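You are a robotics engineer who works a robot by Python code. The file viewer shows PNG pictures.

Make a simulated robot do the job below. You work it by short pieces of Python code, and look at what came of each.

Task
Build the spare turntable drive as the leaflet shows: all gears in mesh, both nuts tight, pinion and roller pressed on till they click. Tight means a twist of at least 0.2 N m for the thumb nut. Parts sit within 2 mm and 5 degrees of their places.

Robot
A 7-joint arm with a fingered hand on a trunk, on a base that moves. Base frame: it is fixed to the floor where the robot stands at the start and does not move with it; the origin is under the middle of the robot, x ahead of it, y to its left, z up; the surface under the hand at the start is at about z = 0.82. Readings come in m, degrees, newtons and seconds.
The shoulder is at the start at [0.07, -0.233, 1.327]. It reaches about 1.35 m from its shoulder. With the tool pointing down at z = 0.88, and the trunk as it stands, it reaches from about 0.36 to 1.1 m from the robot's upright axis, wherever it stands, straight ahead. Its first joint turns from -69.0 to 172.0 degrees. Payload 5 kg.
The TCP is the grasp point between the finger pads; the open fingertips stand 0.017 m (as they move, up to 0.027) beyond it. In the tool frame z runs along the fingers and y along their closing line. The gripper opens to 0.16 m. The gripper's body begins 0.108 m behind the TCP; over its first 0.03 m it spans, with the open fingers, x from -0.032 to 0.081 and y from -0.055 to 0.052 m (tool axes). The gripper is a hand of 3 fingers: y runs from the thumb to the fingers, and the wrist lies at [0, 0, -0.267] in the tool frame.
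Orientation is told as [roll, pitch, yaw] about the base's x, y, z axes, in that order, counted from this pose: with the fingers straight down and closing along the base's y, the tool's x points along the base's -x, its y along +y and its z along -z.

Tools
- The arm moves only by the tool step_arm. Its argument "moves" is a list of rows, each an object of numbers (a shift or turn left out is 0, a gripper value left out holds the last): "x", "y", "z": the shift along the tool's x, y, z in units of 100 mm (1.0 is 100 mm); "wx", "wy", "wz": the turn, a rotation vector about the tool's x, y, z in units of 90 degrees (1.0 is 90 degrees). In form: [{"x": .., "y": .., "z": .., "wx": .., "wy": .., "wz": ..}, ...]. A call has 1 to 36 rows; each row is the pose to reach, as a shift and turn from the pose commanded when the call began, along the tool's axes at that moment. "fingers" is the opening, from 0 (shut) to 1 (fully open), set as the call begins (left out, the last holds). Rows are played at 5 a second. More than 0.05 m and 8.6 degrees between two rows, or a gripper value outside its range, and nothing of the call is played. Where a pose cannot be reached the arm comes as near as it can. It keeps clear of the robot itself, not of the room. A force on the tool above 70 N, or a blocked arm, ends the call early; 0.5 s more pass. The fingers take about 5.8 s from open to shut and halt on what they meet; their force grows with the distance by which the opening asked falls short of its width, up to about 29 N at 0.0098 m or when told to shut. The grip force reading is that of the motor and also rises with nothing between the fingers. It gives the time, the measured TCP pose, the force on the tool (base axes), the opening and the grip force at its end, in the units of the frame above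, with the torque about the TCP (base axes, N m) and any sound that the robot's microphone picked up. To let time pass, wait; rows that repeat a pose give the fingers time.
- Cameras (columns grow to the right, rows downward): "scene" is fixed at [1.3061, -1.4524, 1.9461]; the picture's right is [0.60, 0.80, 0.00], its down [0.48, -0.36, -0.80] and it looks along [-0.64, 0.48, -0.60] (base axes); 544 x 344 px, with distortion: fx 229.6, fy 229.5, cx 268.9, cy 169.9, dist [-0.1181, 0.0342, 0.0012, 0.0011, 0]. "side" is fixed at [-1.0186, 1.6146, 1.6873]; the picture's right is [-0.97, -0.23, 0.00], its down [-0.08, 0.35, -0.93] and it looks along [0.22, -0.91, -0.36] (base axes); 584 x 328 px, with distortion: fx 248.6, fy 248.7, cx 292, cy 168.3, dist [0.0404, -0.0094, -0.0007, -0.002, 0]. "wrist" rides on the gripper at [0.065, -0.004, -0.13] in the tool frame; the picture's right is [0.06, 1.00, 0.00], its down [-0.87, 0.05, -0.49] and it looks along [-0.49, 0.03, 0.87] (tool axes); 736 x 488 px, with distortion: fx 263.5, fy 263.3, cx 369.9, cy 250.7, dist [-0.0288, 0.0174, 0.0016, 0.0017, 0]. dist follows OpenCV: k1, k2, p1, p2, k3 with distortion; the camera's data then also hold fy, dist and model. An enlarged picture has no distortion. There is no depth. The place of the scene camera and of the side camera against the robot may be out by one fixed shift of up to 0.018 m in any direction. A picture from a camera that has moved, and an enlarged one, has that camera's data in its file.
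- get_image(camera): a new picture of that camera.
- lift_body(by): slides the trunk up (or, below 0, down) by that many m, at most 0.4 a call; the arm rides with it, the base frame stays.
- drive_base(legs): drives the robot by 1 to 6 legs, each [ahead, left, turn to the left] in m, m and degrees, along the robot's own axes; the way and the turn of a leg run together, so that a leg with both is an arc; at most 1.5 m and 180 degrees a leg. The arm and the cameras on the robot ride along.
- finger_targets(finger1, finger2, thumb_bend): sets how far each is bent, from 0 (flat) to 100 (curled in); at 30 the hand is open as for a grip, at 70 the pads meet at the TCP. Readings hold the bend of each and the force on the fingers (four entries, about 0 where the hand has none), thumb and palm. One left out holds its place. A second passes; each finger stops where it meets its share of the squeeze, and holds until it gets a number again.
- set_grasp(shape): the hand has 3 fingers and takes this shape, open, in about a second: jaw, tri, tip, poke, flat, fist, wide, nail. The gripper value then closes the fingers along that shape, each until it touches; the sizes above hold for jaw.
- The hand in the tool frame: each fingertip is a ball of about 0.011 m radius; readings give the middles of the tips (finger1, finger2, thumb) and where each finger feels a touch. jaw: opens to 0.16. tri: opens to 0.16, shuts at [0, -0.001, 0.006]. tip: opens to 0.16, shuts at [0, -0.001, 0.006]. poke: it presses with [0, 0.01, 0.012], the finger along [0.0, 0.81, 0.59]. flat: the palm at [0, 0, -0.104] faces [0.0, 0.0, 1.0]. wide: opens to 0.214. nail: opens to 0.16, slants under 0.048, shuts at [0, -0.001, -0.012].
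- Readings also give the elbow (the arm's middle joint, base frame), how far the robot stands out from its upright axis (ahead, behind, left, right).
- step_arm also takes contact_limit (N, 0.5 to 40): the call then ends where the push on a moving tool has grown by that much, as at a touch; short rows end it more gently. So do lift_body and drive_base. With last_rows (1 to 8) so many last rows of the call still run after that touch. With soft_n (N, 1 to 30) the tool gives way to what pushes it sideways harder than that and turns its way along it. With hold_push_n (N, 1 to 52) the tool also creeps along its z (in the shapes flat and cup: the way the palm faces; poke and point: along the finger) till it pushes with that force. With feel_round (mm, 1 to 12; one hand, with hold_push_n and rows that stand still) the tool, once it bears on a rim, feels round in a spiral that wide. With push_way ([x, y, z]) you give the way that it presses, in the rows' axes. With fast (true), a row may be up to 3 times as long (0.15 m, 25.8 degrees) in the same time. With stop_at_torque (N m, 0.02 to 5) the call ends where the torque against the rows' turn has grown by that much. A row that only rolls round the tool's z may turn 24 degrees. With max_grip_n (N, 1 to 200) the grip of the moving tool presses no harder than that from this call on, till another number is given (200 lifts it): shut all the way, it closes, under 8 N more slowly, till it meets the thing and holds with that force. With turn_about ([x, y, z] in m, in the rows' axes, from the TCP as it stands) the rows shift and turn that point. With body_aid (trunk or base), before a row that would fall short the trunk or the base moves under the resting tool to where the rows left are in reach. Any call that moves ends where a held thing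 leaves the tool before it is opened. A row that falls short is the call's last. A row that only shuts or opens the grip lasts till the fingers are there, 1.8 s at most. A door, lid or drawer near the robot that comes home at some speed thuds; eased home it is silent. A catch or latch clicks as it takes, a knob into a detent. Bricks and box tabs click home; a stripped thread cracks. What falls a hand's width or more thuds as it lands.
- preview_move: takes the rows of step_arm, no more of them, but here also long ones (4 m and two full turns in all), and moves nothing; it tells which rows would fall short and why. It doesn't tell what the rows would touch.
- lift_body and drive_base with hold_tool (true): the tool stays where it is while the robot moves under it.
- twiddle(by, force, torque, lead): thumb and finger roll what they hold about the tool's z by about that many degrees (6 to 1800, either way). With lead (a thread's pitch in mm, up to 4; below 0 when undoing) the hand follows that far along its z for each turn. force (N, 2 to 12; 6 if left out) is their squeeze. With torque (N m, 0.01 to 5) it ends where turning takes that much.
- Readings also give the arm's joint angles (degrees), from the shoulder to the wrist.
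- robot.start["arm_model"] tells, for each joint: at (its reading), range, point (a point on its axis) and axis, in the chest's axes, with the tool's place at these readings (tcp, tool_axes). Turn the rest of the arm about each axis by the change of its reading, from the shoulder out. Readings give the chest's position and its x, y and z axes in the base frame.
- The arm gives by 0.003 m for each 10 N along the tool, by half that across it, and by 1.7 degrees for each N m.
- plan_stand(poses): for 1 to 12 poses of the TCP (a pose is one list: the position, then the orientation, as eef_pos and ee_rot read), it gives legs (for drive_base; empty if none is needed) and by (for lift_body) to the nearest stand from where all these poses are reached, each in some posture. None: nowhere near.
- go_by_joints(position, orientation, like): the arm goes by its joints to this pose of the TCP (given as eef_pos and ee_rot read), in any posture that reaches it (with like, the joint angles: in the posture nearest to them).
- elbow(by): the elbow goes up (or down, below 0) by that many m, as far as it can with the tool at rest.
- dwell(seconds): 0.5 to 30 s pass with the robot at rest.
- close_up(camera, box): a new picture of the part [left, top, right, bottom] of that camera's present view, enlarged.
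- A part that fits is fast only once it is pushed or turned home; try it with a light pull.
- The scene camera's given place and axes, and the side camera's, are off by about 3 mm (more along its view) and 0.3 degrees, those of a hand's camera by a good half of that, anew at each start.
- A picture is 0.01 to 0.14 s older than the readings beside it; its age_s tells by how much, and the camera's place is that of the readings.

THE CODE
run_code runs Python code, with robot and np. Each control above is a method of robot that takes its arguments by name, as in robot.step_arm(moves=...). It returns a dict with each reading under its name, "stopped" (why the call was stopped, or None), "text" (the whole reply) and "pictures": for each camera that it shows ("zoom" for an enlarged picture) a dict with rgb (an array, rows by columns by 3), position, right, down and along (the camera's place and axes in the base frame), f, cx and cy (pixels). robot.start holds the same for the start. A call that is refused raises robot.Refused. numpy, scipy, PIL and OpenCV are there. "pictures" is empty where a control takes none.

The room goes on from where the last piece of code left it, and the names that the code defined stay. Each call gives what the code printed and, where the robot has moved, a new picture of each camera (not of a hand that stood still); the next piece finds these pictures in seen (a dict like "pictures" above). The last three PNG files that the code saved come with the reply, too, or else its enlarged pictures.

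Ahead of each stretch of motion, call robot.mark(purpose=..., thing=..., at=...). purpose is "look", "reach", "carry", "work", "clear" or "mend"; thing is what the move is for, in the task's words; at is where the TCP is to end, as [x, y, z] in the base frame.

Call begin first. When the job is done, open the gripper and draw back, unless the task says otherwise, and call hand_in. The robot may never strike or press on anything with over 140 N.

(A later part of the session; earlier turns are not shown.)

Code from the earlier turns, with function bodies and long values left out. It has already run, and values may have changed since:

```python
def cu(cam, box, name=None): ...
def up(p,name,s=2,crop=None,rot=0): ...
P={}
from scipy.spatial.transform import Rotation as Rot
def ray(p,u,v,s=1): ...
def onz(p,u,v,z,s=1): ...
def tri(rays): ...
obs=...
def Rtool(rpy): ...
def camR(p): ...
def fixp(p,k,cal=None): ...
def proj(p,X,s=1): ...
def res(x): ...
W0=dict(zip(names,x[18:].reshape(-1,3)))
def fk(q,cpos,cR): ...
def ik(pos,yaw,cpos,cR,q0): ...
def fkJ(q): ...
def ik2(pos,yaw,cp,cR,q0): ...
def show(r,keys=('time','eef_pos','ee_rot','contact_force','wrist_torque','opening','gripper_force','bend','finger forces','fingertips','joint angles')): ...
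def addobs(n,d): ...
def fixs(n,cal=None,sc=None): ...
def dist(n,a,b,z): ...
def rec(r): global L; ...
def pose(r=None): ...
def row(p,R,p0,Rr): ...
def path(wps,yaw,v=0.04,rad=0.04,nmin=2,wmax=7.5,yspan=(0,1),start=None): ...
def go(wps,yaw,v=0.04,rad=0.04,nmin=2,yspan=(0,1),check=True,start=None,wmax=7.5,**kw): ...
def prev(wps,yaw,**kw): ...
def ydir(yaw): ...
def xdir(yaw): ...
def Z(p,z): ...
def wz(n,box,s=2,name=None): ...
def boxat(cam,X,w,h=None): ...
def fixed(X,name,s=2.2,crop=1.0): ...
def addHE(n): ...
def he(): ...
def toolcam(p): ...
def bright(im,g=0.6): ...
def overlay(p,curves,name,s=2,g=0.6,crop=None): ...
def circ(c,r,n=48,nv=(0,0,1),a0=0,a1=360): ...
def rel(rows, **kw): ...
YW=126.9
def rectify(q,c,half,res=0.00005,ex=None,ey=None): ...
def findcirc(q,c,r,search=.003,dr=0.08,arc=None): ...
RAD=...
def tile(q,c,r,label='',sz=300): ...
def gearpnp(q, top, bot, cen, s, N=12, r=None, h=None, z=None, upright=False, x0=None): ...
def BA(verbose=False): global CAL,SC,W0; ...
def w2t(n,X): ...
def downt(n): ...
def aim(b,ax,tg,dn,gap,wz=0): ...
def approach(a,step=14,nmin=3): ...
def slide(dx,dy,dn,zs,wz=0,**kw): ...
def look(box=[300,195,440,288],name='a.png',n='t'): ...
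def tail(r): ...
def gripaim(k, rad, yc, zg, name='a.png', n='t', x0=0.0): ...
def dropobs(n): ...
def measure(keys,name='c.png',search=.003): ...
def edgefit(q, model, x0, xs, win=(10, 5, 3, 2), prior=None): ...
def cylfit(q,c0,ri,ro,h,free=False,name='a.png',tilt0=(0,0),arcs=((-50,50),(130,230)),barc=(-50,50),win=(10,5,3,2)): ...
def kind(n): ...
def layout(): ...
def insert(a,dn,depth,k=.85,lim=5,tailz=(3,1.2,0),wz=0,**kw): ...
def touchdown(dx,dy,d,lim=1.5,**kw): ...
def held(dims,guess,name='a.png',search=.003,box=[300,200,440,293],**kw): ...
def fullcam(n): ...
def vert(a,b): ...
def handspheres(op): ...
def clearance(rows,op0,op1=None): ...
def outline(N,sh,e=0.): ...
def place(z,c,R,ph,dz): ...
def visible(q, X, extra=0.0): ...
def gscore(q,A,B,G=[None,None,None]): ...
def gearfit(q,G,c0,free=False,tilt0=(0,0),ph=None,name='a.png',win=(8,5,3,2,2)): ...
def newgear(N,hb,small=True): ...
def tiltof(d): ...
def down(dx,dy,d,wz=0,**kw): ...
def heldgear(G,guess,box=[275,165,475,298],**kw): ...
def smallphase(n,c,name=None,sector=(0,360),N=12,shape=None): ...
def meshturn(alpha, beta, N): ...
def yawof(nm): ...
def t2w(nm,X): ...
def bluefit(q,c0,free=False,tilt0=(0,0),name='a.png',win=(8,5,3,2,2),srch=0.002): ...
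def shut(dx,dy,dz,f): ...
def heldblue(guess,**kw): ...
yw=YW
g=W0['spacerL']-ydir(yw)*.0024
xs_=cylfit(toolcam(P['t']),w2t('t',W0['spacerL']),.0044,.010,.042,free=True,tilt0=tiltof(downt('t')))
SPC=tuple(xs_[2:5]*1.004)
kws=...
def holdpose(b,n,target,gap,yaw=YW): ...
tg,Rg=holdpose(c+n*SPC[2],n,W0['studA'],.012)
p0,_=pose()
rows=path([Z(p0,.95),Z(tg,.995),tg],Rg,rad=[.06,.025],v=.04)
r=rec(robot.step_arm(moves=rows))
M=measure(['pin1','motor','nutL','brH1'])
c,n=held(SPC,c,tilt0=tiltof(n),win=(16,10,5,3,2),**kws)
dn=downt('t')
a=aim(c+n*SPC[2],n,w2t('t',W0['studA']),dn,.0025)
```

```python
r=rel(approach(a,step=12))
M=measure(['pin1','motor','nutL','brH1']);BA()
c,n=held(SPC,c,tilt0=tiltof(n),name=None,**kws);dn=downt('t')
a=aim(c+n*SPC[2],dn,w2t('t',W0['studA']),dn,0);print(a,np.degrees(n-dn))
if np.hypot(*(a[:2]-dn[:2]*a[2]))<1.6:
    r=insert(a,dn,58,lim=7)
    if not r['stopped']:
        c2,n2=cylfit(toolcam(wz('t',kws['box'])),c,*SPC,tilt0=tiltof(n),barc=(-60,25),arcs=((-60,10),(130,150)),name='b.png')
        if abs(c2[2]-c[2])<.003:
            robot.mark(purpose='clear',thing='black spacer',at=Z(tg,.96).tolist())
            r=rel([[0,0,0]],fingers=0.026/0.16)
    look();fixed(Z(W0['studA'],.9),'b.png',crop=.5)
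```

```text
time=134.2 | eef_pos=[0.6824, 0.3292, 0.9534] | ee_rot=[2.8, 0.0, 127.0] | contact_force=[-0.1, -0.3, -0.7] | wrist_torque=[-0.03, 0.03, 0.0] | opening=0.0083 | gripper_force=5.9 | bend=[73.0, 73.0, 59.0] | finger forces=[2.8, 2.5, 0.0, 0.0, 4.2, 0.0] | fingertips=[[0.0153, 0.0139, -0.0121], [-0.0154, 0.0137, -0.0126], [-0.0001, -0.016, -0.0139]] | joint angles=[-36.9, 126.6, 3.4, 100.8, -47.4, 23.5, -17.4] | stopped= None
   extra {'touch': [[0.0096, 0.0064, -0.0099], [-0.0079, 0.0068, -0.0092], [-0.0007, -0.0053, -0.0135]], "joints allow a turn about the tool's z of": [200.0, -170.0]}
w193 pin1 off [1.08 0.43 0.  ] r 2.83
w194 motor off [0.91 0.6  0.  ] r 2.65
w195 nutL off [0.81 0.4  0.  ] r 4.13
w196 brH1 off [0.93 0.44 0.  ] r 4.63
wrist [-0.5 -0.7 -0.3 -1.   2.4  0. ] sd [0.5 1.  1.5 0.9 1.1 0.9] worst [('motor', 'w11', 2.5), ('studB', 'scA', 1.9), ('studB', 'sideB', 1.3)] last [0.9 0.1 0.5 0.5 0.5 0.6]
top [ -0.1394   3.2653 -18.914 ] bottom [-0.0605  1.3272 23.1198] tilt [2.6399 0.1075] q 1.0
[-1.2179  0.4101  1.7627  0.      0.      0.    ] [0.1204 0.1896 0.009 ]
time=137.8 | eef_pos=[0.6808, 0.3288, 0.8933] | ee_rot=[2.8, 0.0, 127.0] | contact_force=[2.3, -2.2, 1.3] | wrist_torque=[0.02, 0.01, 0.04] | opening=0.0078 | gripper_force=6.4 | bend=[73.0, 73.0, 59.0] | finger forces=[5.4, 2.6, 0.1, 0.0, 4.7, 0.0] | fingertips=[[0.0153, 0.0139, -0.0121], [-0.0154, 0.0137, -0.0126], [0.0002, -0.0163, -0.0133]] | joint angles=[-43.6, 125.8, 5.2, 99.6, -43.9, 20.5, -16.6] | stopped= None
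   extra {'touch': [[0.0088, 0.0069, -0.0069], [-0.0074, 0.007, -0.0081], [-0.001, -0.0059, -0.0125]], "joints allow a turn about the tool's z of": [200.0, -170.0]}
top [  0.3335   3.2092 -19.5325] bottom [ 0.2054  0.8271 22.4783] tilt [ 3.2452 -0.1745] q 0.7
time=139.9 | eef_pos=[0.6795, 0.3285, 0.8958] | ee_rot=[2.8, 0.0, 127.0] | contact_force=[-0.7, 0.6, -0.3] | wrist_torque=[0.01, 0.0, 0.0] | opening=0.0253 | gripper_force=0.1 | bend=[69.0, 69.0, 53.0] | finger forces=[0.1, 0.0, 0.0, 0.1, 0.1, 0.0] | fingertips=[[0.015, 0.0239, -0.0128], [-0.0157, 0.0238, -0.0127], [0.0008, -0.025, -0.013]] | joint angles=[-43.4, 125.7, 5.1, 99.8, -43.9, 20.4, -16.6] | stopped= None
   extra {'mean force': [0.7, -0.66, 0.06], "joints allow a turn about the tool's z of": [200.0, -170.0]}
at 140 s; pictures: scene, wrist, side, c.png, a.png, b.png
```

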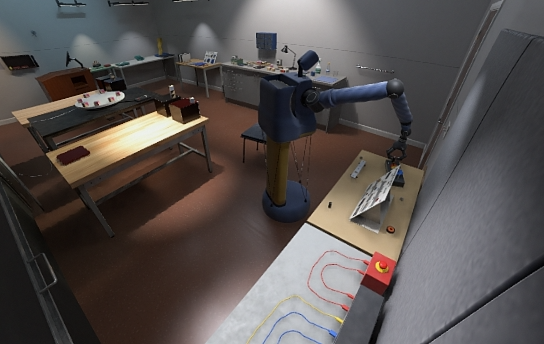

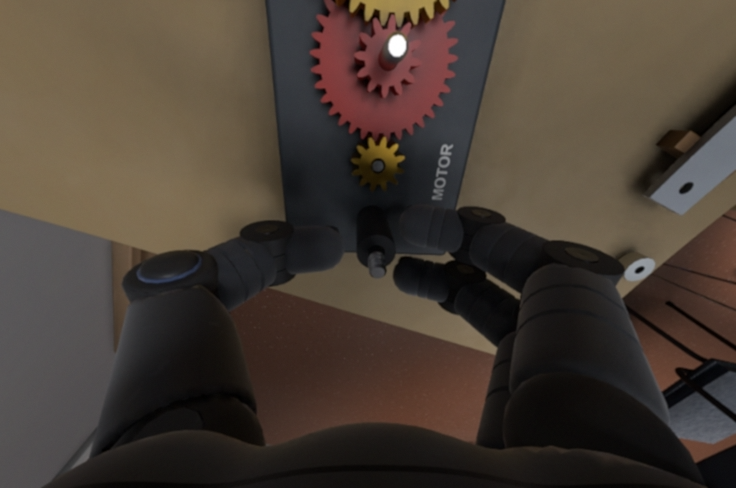

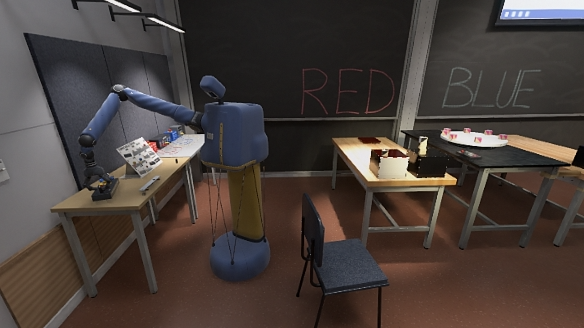

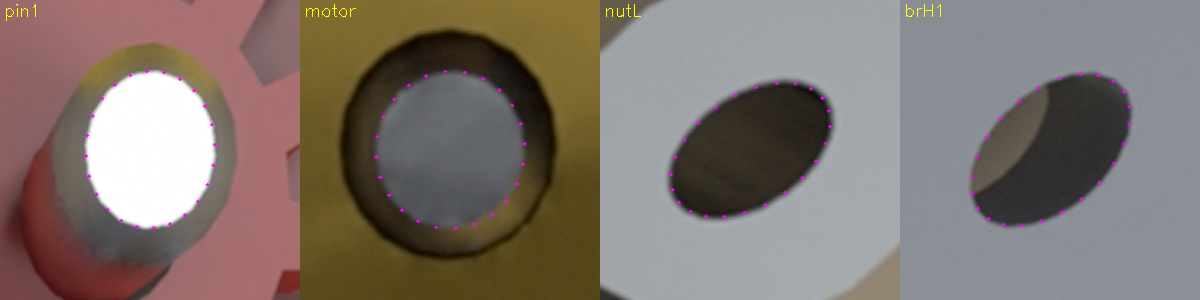

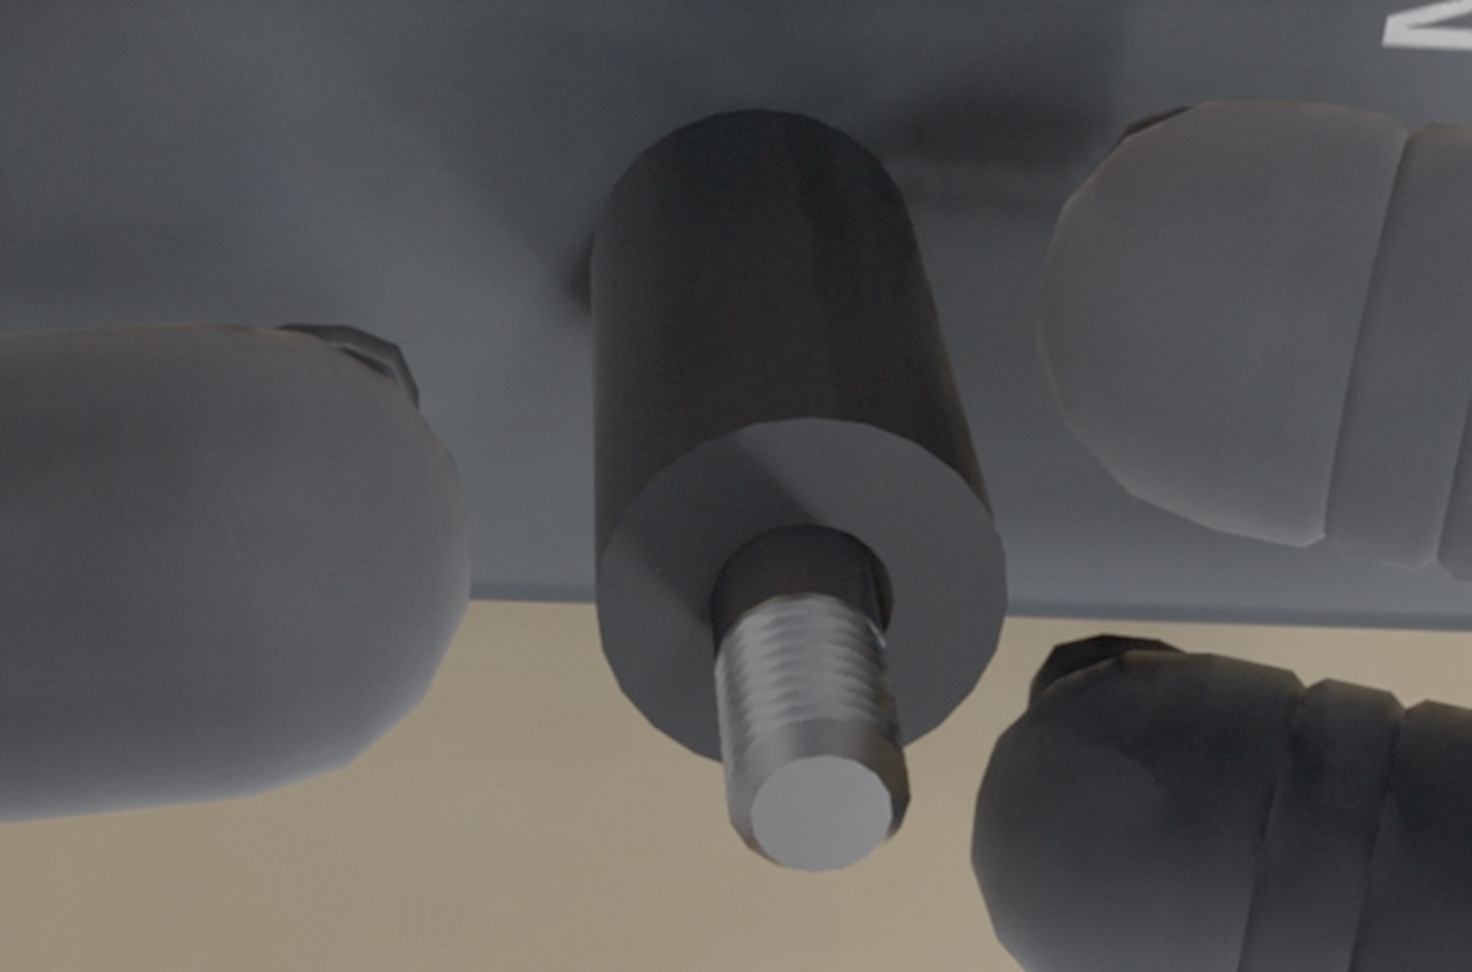

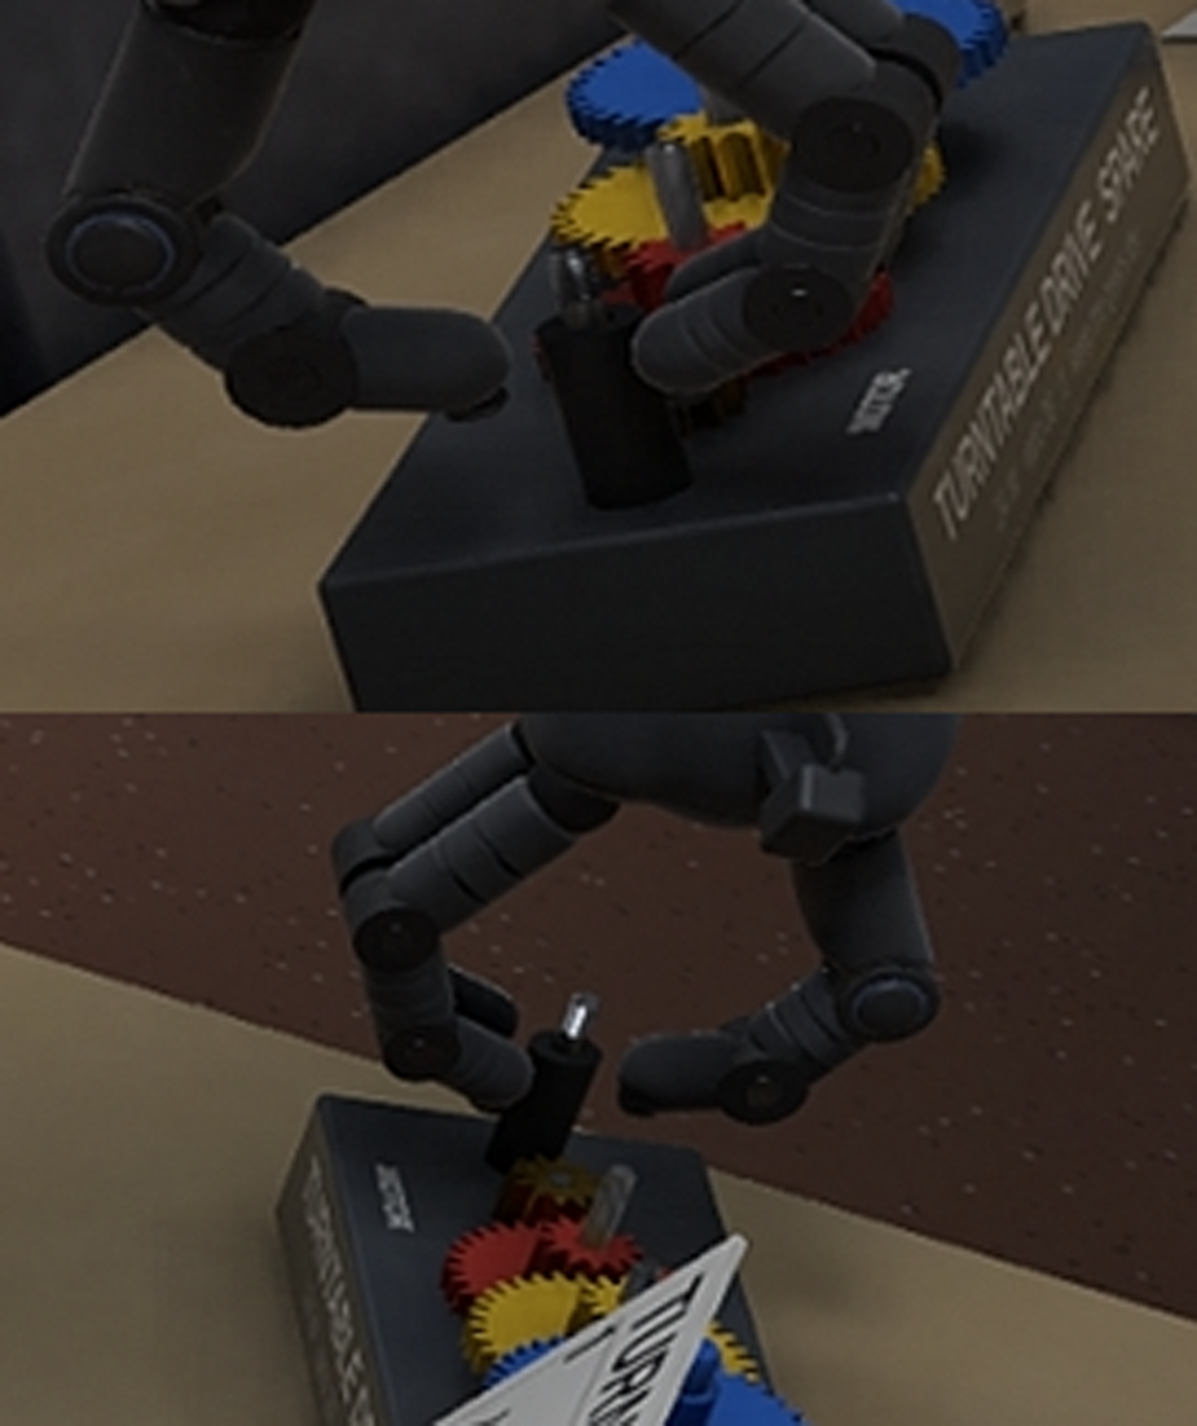

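```python
M=measure(['studA','pin1','motor','brH1'],'b.png')
obs['motor']=[o for o in obs['motor'] if o[0]!='w11']
yw=YW;p0,_=pose();g=W0['spacerR']-ydir(yw)*.003
rows=path([Z(p0,.965),[.62,.03,.96],Z(g,.93),Z(g,.877)],yw,rad=[.025,.15,.04],v=.045,yspan=(.1,.8));clearance(rows,.028)
tx=robot.preview_move(moves=rows)['text'];print(tx)
assert tx.startswith('every row')
robot.mark(purpose='reach',thing='black spacer',at=Z(g,.844).tolist())
r=rec(robot.step_arm(moves=rows));show(r)
M=measure(['spacerR']);BA();addHE(M['spacerR'][0])
sh=gripaim('spacerR',.0044,.003,-.018,name=None)
c,n=cylfit(toolcam(P['t']),w2t('t',W0['spacerR']),*SPC,tilt0=tiltof(downt('t')))
```

```text
w197 studA off [-0.27 -0.59  0.  ] r 3.01
w198 pin1 off [-0.23 -0.57  0.  ] r 2.82
w199 motor off [-0.32 -0.53  0.  ] r 2.64
w200 brH1 off [-0.6 -1.   0. ] r 4.65
leaf [300, 300, 287, 252, 219, 190, 166, 147, 137, 113, 91, 82, 87, 93, 99, 104, 110, 116, 121, 127, 123, 111, 105] 
wall [177, 177, 185, 206, 227, 248, 268, 286, 303, 318, 331, 341, 350, 359, 367, 375, 383, 391, 399, 407, 413, 414, 414] 
pins [10, 13, 30, 45, 49, 67, 90, 120, 144, 164, 186, 213, 244, 278, 314, 352, 392, 432, 473, 514, 542, 546, 546] 
arm 205 q end [  33.  135. -119.  113.  -11.   14.  -73.]
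every row is in reach
fingertips at the last pose, as now bent (base frame): [[0.663, -0.497, 0.887], [0.645, -0.473, 0.887], [0.693, -0.455, 0.889]]
time=145.6 | eef_pos=[0.6731, -0.4702, 0.8747] | ee_rot=[0.1, 0.0, 126.5] | contact_force=[0.2, 0.3, -0.5] | wrist_torque=[-0.01, 0.03, 0.01] | opening=0.0253 | gripper_force=0.1 | bend=[69.0, 69.0, 53.0] | finger forces=[0.0, 0.0, 0.0, 0.0, 0.0, 0.0] | fingertips=[[0.015, 0.0239, -0.0128], [-0.0157, 0.0238, -0.0127], [0.0008, -0.025, -0.013]] | joint angles=[27.6, 133.7, -118.6, 114.3, -5.8, 13.2, -70.4] | stopped= None
   extra {"joints allow a turn about the tool's z of": [250.0, -110.0]}
w201 spacerR off [-1.43 -0.8   0.  ] r 4.33
wrist [-0.6 -0.8 -0.3 -0.9  2.4  0.2] sd [0.5 1.  1.5 0.9 1.1 0.9] worst [('studB', 'scA', 2.0), ('studB', 'sideB', 1.3), ('motor', 'scA', 1.1)] last [-1.2 -0.2 -0.   0.1 -0.5 -0. ]
spacerR in tool [ 2.4273  0.9572 12.6921] r 4.301683255850438 down [-0.001   0.0012  1.    ] shift [ 2.4273 -2.0428 30.6921]
top [ 2.169   0.9797 13.2798] bottom [ 2.0849  1.0029 55.3583] tilt [-0.0316 -0.1145] q 0.98
at 146 s; pictures: scene, wrist, side, b.png, c.png, a.png
```

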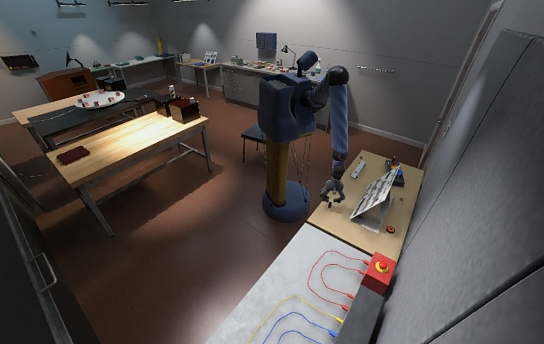

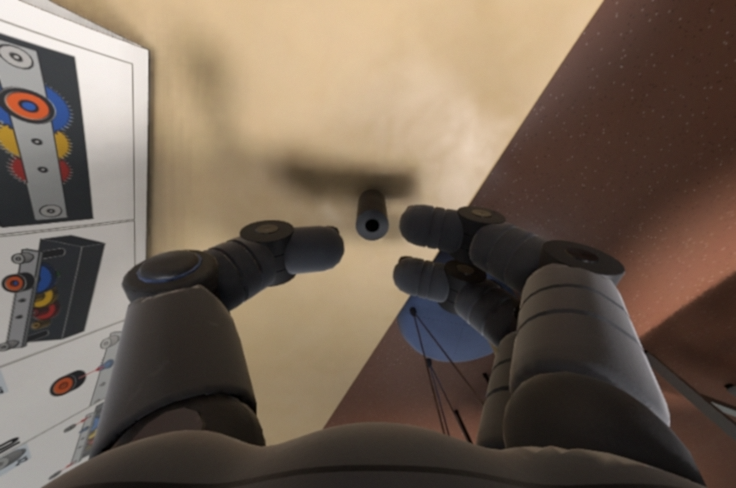

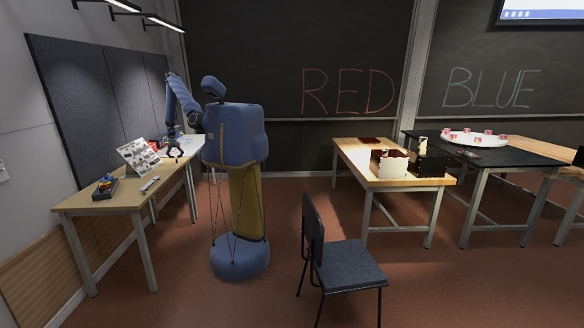

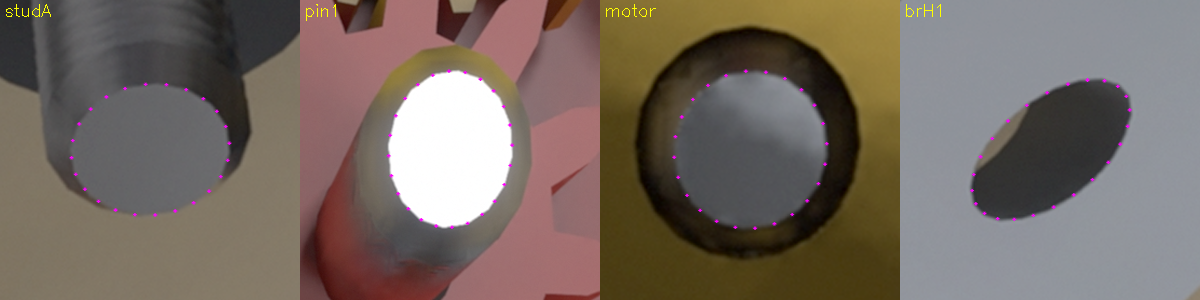

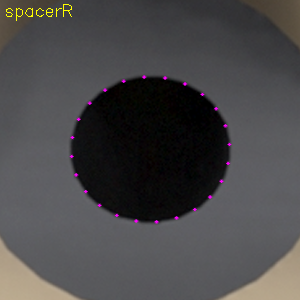

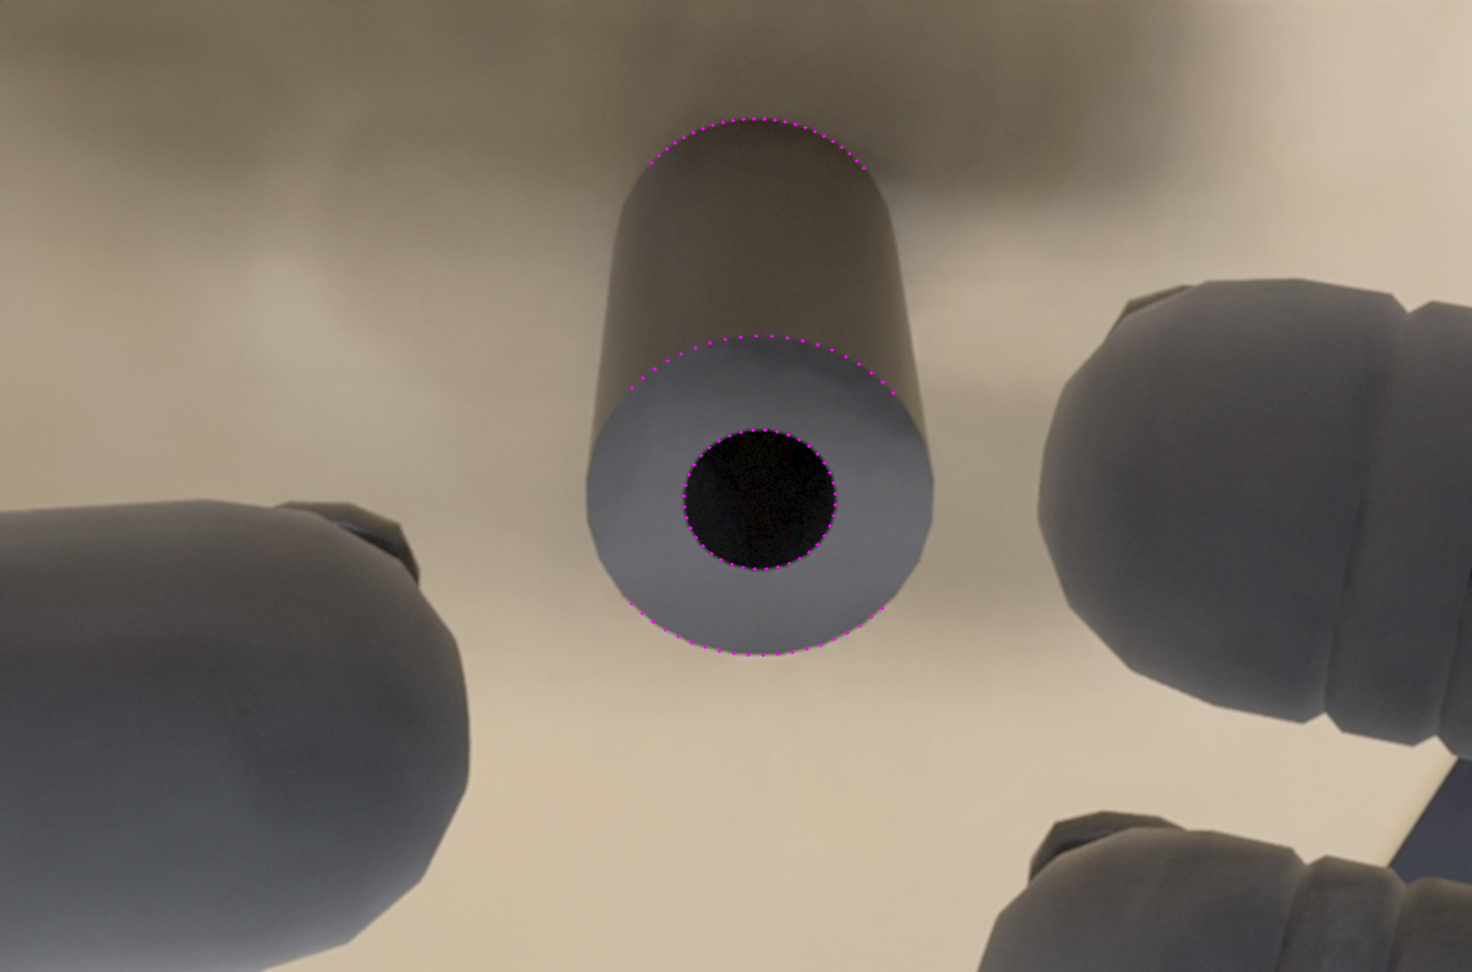

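```python
r=down(2.2,-2.0,31.5,contact_limit=1.5,fingers=.021/.16)
c,n=held(SPC,[0,.003,-.0182],name=None)
assert abs(c[0])<.0025 and abs(c[1]-.003)<.0025
r=shut(c[0]*800,(c[1]-.003)*800,0,6)
c,n=held(SPC,[0,.003,c[2]],tilt0=(.04,0),win=(16,10,5,3,2),**kws)
tg,Rg=holdpose(c+n*SPC[2],n,W0['studB'],.012);p0,_=pose()
rows=path([Z(p0,.93),[.63,.12,.98],Z(tg,.992),tg],Rg,rad=[.05,.12,.02],v=.04);clearance(rows+[row(tg-[0,0,.06],Rg,*pose())],.01)
```

```text
time=147.7 | eef_pos=[0.677, -0.4701, 0.8434] | ee_rot=[0.0, -0.1, 126.5] | contact_force=[0.1, 0.2, -0.3] | wrist_torque=[-0.04, -0.01, 0.0] | opening=0.0203 | gripper_force=0.1 | bend=[70.0, 70.0, 56.0] | finger forces=[0.1, 0.0, 0.0, 0.1, 0.1, 0.1] | fingertips=[[0.0144, 0.0203, -0.0114], [-0.0151, 0.0218, -0.0114], [-0.0002, -0.024, -0.0123]] | joint angles=[29.3, 130.7, -120.6, 112.7, -4.8, 11.6, -70.1] | stopped= None
   extra {"joints allow a turn about the tool's z of": [260.0, -110.0]}
top [  0.0052   3.183  -17.575 ] bottom [-0.0708  3.221  24.5035] tilt [-0.0518 -0.1035] q 0.99
time=149.4 | eef_pos=[0.6771, -0.4702, 0.8435] | ee_rot=[0.0, 0.0, 126.5] | contact_force=[-0.1, -0.5, -0.5] | wrist_torque=[0.02, -0.03, 0.02] | opening=0.0078 | gripper_force=6.5 | bend=[73.0, 73.0, 59.0] | finger forces=[2.8, 2.3, 0.0, 0.0, 4.4, 0.1] | fingertips=[[0.0145, 0.014, -0.0119], [-0.0153, 0.0131, -0.0121], [0.0005, -0.0168, -0.0144]] | joint angles=[29.3, 130.7, -120.6, 112.7, -4.8, 11.6, -70.1] | stopped= None
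   extra {'mean force': [-0.17, 0.02, -0.28], 'touch': [[0.0085, 0.0068, -0.0094], [-0.0081, 0.0077, -0.0091], [-0.0004, -0.0071, -0.0137]], "joints allow a turn about the tool's z of": [260.0, -110.0]}
top [ -0.2605   3.1396 -18.3149] bottom [-0.1078  1.2854 23.7225] tilt [2.5255 0.208 ] q 1.0
leaf [99, 110, 125, 130, 125, 119, 114, 108, 103, 97, 91, 86, 82, 88, 106, 130, 136, 131, 115, 94, 83, 84, 82, 80, 88] 
wall [416, 416, 414, 408, 399, 391, 383, 374, 366, 357, 349, 341, 332, 324, 315, 305, 286, 255, 217, 178, 140, 108, 94, 94, 94] 
pins [548, 548, 543, 515, 479, 442, 406, 371, 336, 302, 270, 240, 213, 189, 171, 158, 138, 111, 87, 75, 61, 55, 43, 32, 4] 
arm 122 q end [-22. 119. -26.  95. -40.  25. -36.]
at 149 s; pictures: scene, wrist, side, a.png
```

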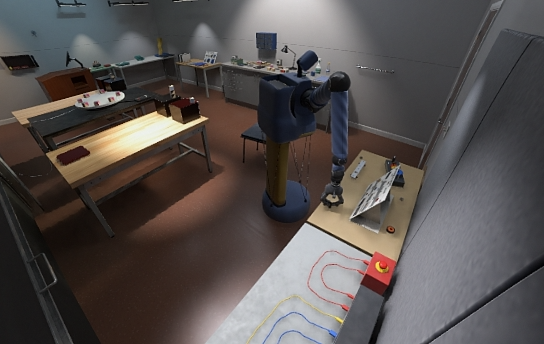

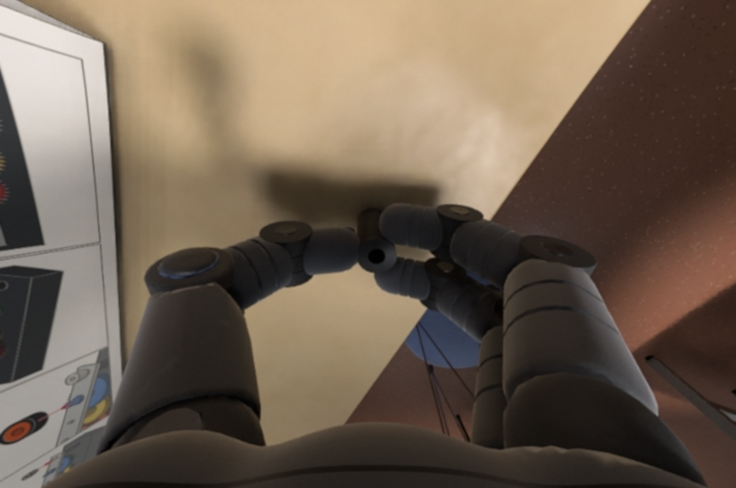

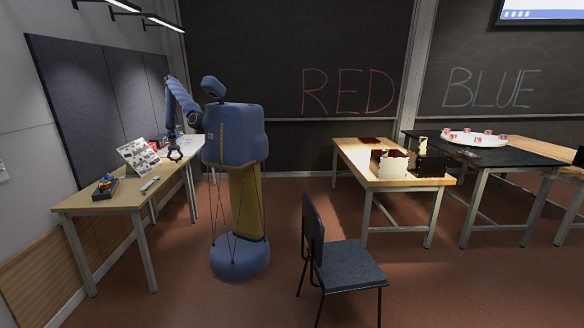

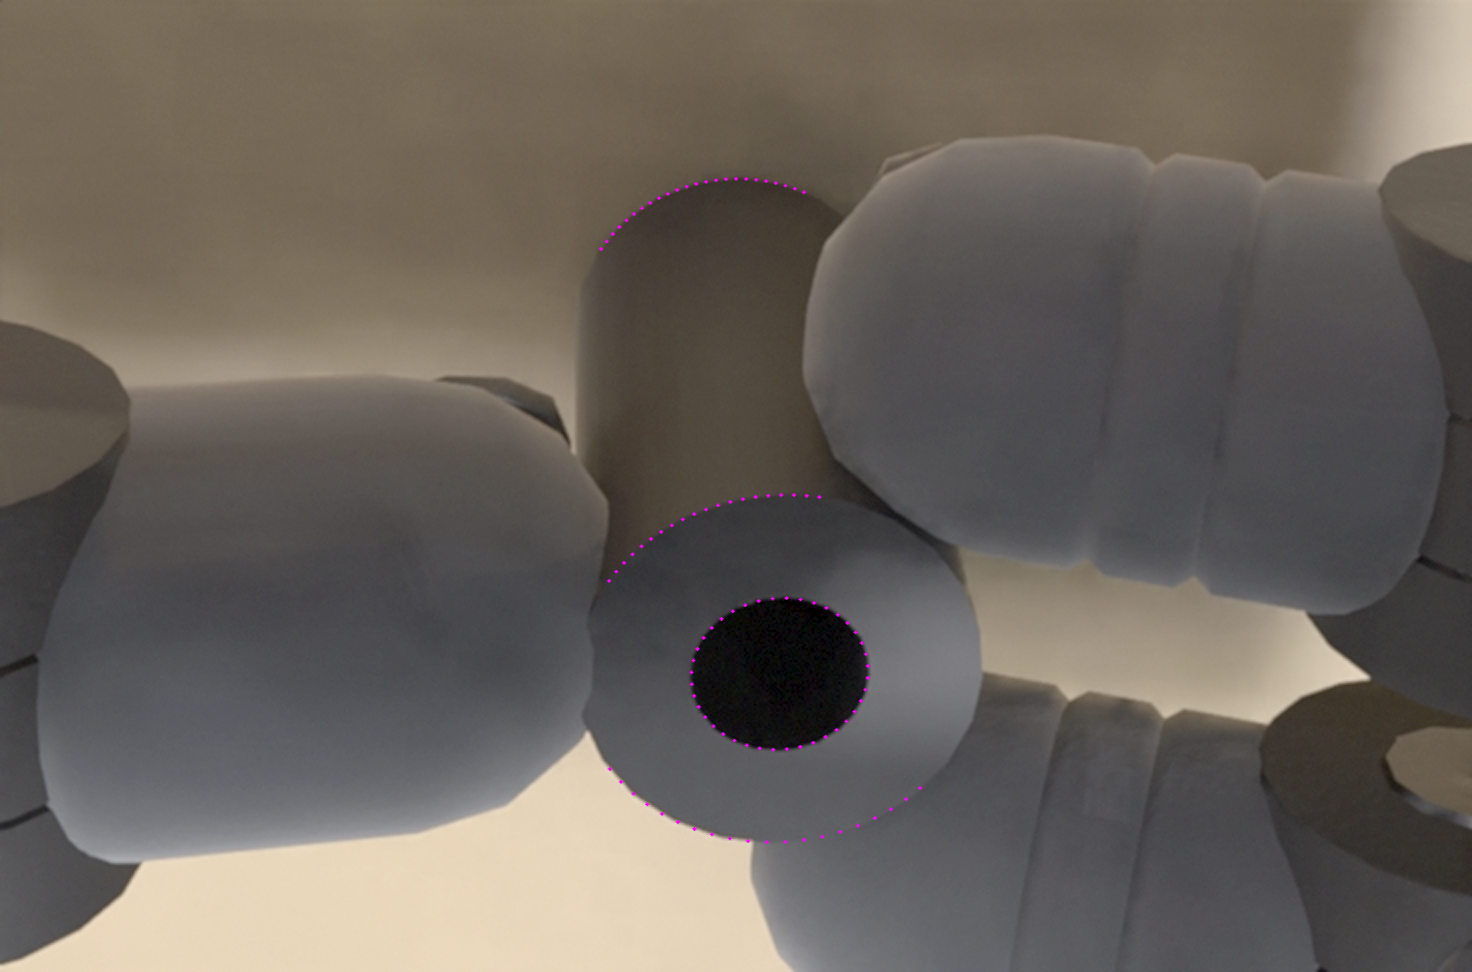

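```python
robot.mark(purpose='carry',thing='black spacer',at=Z(tg,.905).tolist())
r=rec(robot.step_arm(moves=rows));show(r)
M=measure(['pin2','pin1','nutR','brH3','brH4','brH5']);BA()
c,n=held(SPC,c,tilt0=tiltof(n),win=(16,10,5,3,2),**kws);dn=downt('t')
a=aim(c+n*SPC[2],n,w2t('t',W0['studB']),dn,.0025);print(a)
```

```text
time=155.3 | eef_pos=[0.8291, 0.1292, 0.9644] | ee_rot=[2.5, -0.5, 126.7] | contact_force=[-0.2, -0.1, -0.1] | wrist_torque=[0.01, 0.0, 0.01] | opening=0.0075 | gripper_force=6.0 | bend=[73.0, 73.0, 59.0] | finger forces=[3.1, 2.7, 0.1, 0.0, 4.4, 0.0] | fingertips=[[0.0145, 0.014, -0.0119], [-0.0153, 0.0131, -0.0121], [0.0005, -0.0168, -0.0144]] | joint angles=[-14.1, 122.8, -30.0, 98.2, -41.6, 27.5, -35.2] | stopped= None
   extra {'touch': [[0.009, 0.0075, -0.0095], [-0.0084, 0.0067, -0.0089], [-0.0019, -0.0062, -0.0132]], "joints allow a turn about the tool's z of": [220.0, -160.0]}
w202 pin2 off [ 0.32 -0.05  0.  ] r 2.88
w203 pin1 off [ 0.44 -0.19  0.  ] r 2.83
w204 brH3 off [ 0.57 -0.76  0.  ] r 4.46
w205 brH4 off [ 0.68 -0.68  0.  ] r 11.67
w206 brH5 off [ 0.73 -0.54  0.  ] r 4.61
wrist [-0.7 -0.8 -0.2 -0.9  2.6  0.3] sd [0.5 1.  1.5 0.9 1.  0.9] worst [('studB', 'scA', 2.0), ('studB', 'sideB', 1.3), ('leafBR', 'sideA', 1.2)] last [ 0.3  0.2  0.5 -0.8 -0.4  1.1]
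top [ -0.007    3.1485 -18.676 ] bottom [ 0.1106  1.1452 23.3547] tilt [2.7289 0.1602] q 0.94
[ 1.3881 -1.7354  9.8223  0.0119 -0.1153  0.2424]
at 155 s; pictures: scene, wrist, side, c.png, a.png
```

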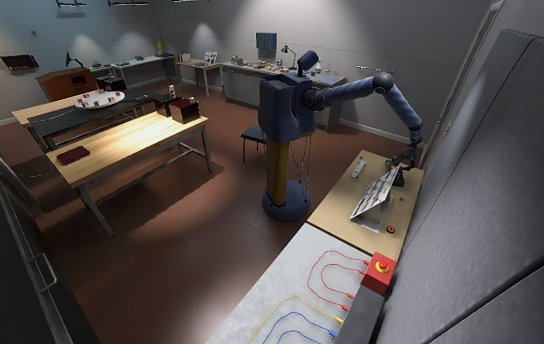

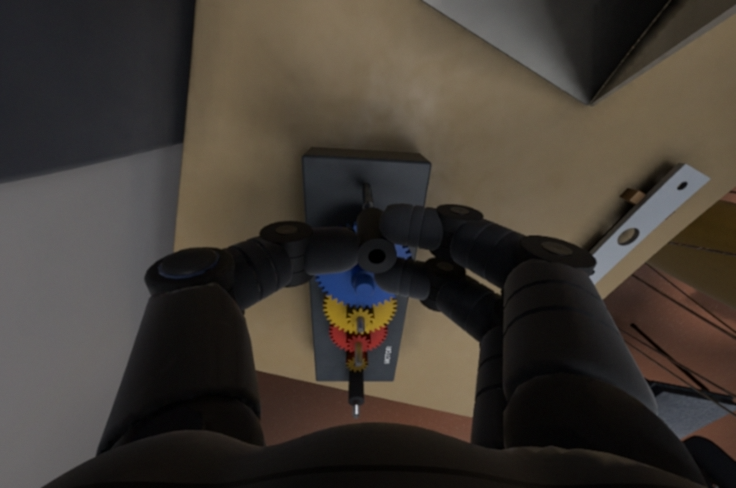

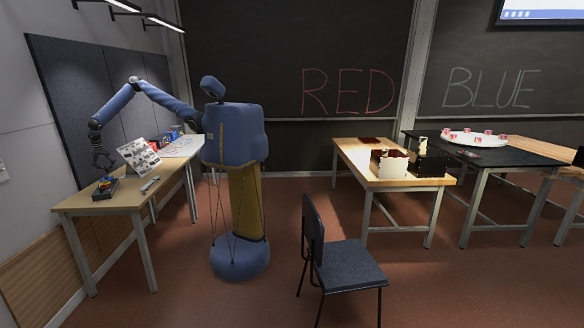

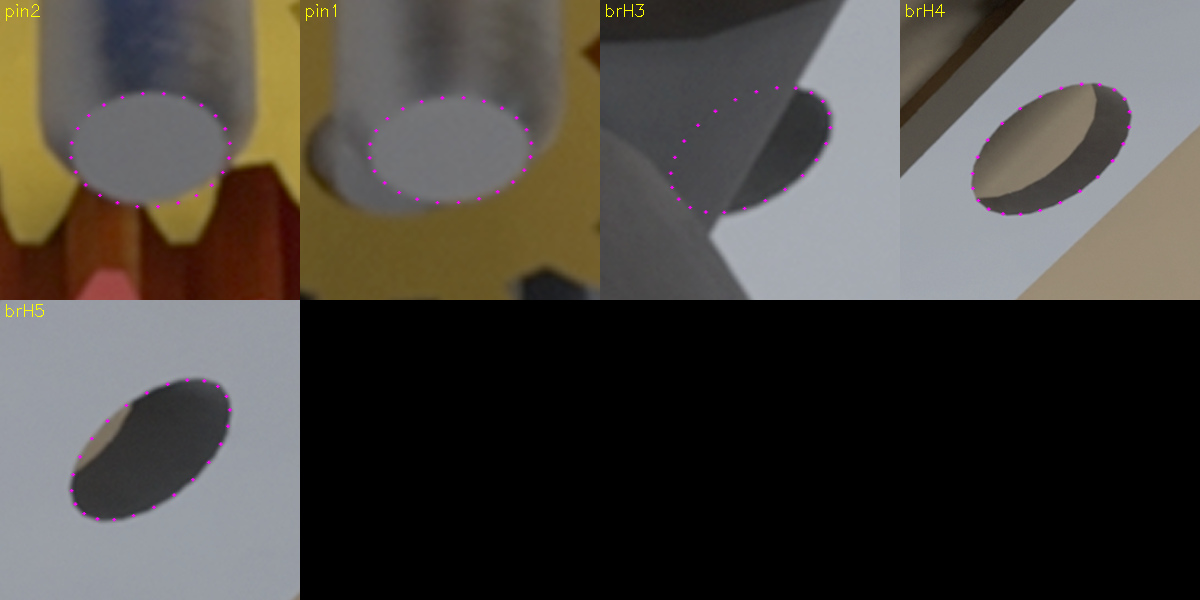

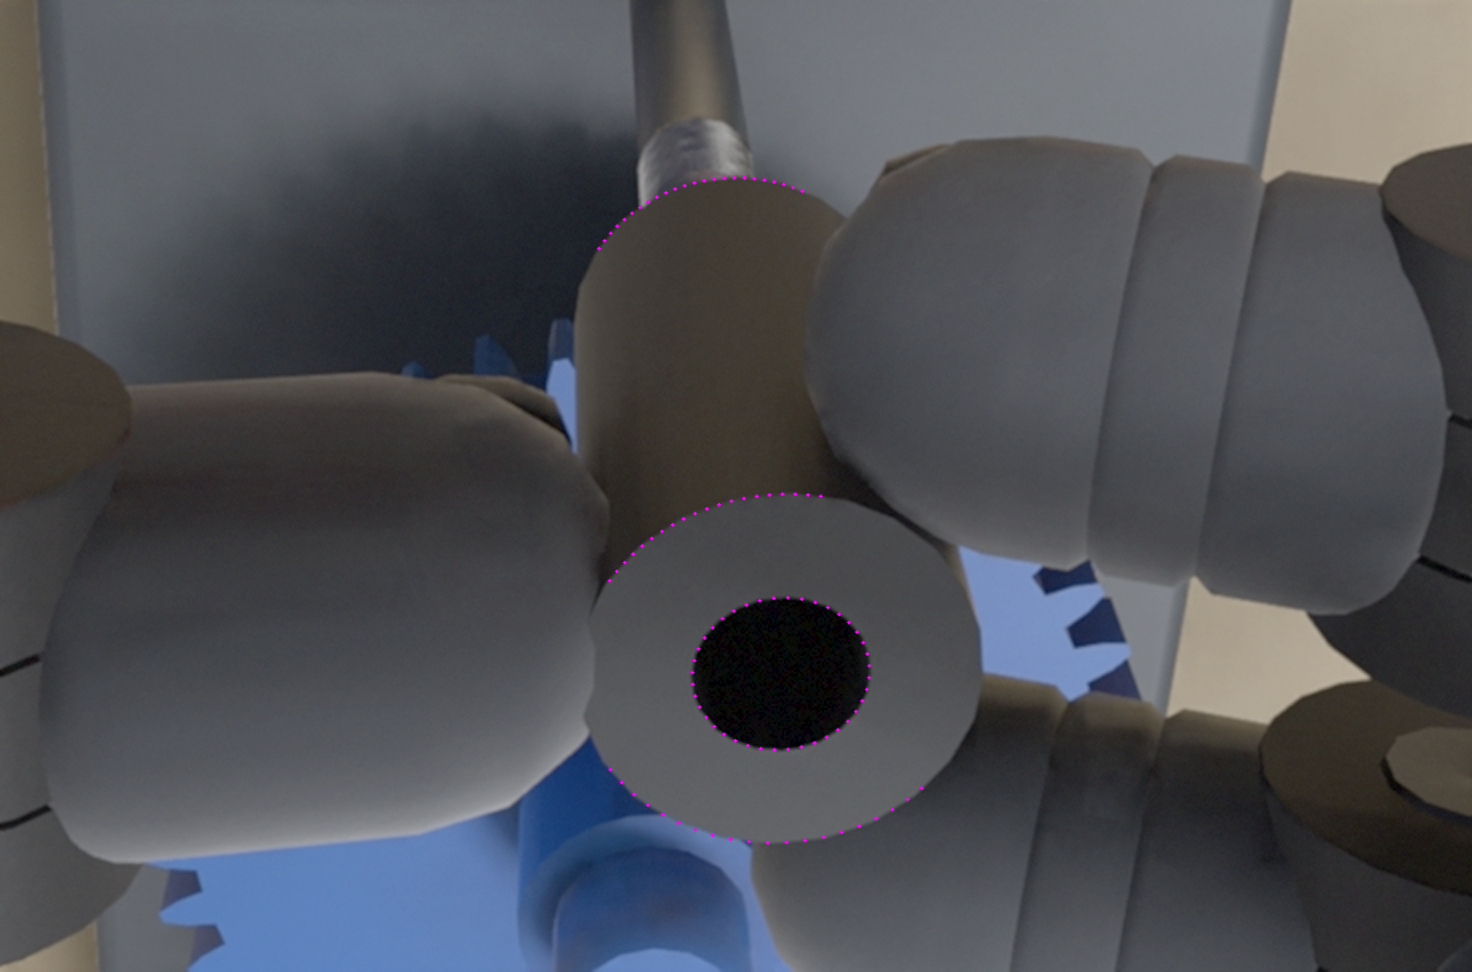

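```python
dropobs('w204')
r=rel(approach(a,step=12))
M=measure(['pin2','pin1','brH4','brH5']);BA()
c,n=held(SPC,c,tilt0=tiltof(n),name=None,**kws);dn=downt('t')
a=aim(c+n*SPC[2],dn,w2t('t',W0['studB']),dn,0);print(a,np.degrees(n-dn))
if np.hypot(*(a[:2]-dn[:2]*a[2]))<1.6:
    r=insert(a,dn,48,lim=7)
    if not r['stopped']:
        c2,n2=cylfit(toolcam(wz('t',kws['box'])),c,*SPC,tilt0=tiltof(n),barc=(-60,25),arcs=((-60,10),(130,150)),name=None)
        if abs(c2[2]-c[2])<.003:
            robot.mark(purpose='clear',thing='black spacer',at=Z(tg,.96).tolist())
            r=rel([[0,0,0]],fingers=0.026/0.16)
    look();fixed(Z(W0['studB'],.9),'b.png',crop=.5)
```

```text
time=156.4 | eef_pos=[0.8298, 0.1272, 0.9566] | ee_rot=[2.6, 0.2, 126.7] | contact_force=[0.4, -0.8, -0.1] | wrist_torque=[0.02, -0.03, 0.02] | opening=0.0075 | gripper_force=5.7 | bend=[73.0, 73.0, 59.0] | finger forces=[3.1, 2.5, 0.1, 0.1, 4.4, 0.0] | fingertips=[[0.0145, 0.014, -0.0119], [-0.0153, 0.0131, -0.0121], [0.0005, -0.0168, -0.0144]] | joint angles=[-15.1, 122.4, -29.5, 97.9, -41.6, 26.8, -35.2] | stopped= None
   extra {'touch': [[0.009, 0.0066, -0.0102], [-0.0075, 0.0072, -0.0087], [-0.0013, -0.0062, -0.0128]], "joints allow a turn about the tool's z of": [220.0, -160.0]}
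w207 pin2 off [0.11 0.15 0.  ] r 2.87
w208 pin1 off [ 0.3  -0.04  0.  ] r 2.84
w209 brH4 off [0.24 0.48 0.  ] r 11.65
w210 brH5 off [0.1 0.5 0. ] r 4.6
wrist [-0.7 -0.9 -0.2 -1.   2.6  0.2] sd [0.5 1.  1.5 0.9 1.  0.8] worst [('studB', 'scA', 2.0), ('studB', 'sideB', 1.3), ('leafBR', 'sideA', 1.1)] last [ 0.1 -0.2 -0.3 -0.4  0.2 -0.4]
top [  0.0223   3.1513 -18.7404] bottom [ 0.0965  1.154  23.2907] tilt [2.7206 0.1011] q 0.97
[-0.6562 -0.371   3.9911  0.      0.      0.    ] [ 0.206  -0.1746 -0.008 ]
time=159.8 | eef_pos=[0.8296, 0.1269, 0.9034] | ee_rot=[2.6, 0.2, 126.7] | contact_force=[1.7, -1.3, -0.1] | wrist_torque=[-0.07, 0.01, 0.0] | opening=0.0068 | gripper_force=5.9 | bend=[73.0, 74.0, 58.0] | finger forces=[4.9, 2.3, 0.0, 0.0, 5.9, 0.0] | fingertips=[[0.0153, 0.0125, -0.0123], [-0.0156, 0.0125, -0.0123], [-0.0001, -0.0178, -0.0137]] | joint angles=[-19.8, 119.3, -27.3, 96.9, -39.7, 23.7, -34.8] | stopped= None
   extra {'touch': [[0.0091, 0.0062, -0.0079], [-0.0086, 0.0048, -0.0079], [-0.0006, -0.0068, -0.012]], "joints allow a turn about the tool's z of": [220.0, -160.0]}
top [  0.2699   2.1383 -18.6505] bottom [-0.0639  0.1364 23.3791] tilt [ 2.7269 -0.4547] q 0.7
time=161.2 | eef_pos=[0.8294, 0.1269, 0.9032] | ee_rot=[2.6, 0.2, 126.7] | contact_force=[0.8, -0.1, -0.3] | wrist_torque=[0.0, 0.0, 0.05] | opening=0.0244 | gripper_force=0.0 | bend=[69.0, 69.0, 54.0] | finger forces=[0.1, 0.0, 0.0, 0.0, 0.0, 0.0] | fingertips=[[0.0157, 0.0233, -0.011], [-0.0157, 0.0239, -0.0122], [0.0003, -0.025, -0.0131]] | joint angles=[-19.9, 119.3, -27.3, 96.9, -39.7, 23.7, -34.8] | stopped= None
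   extra {'mean force': [1.0, -0.02, 0.22], "joints allow a turn about the tool's z of": [220.0, -160.0]}
at 161 s; pictures: scene, wrist, side, c.png, a.png, b.png
```

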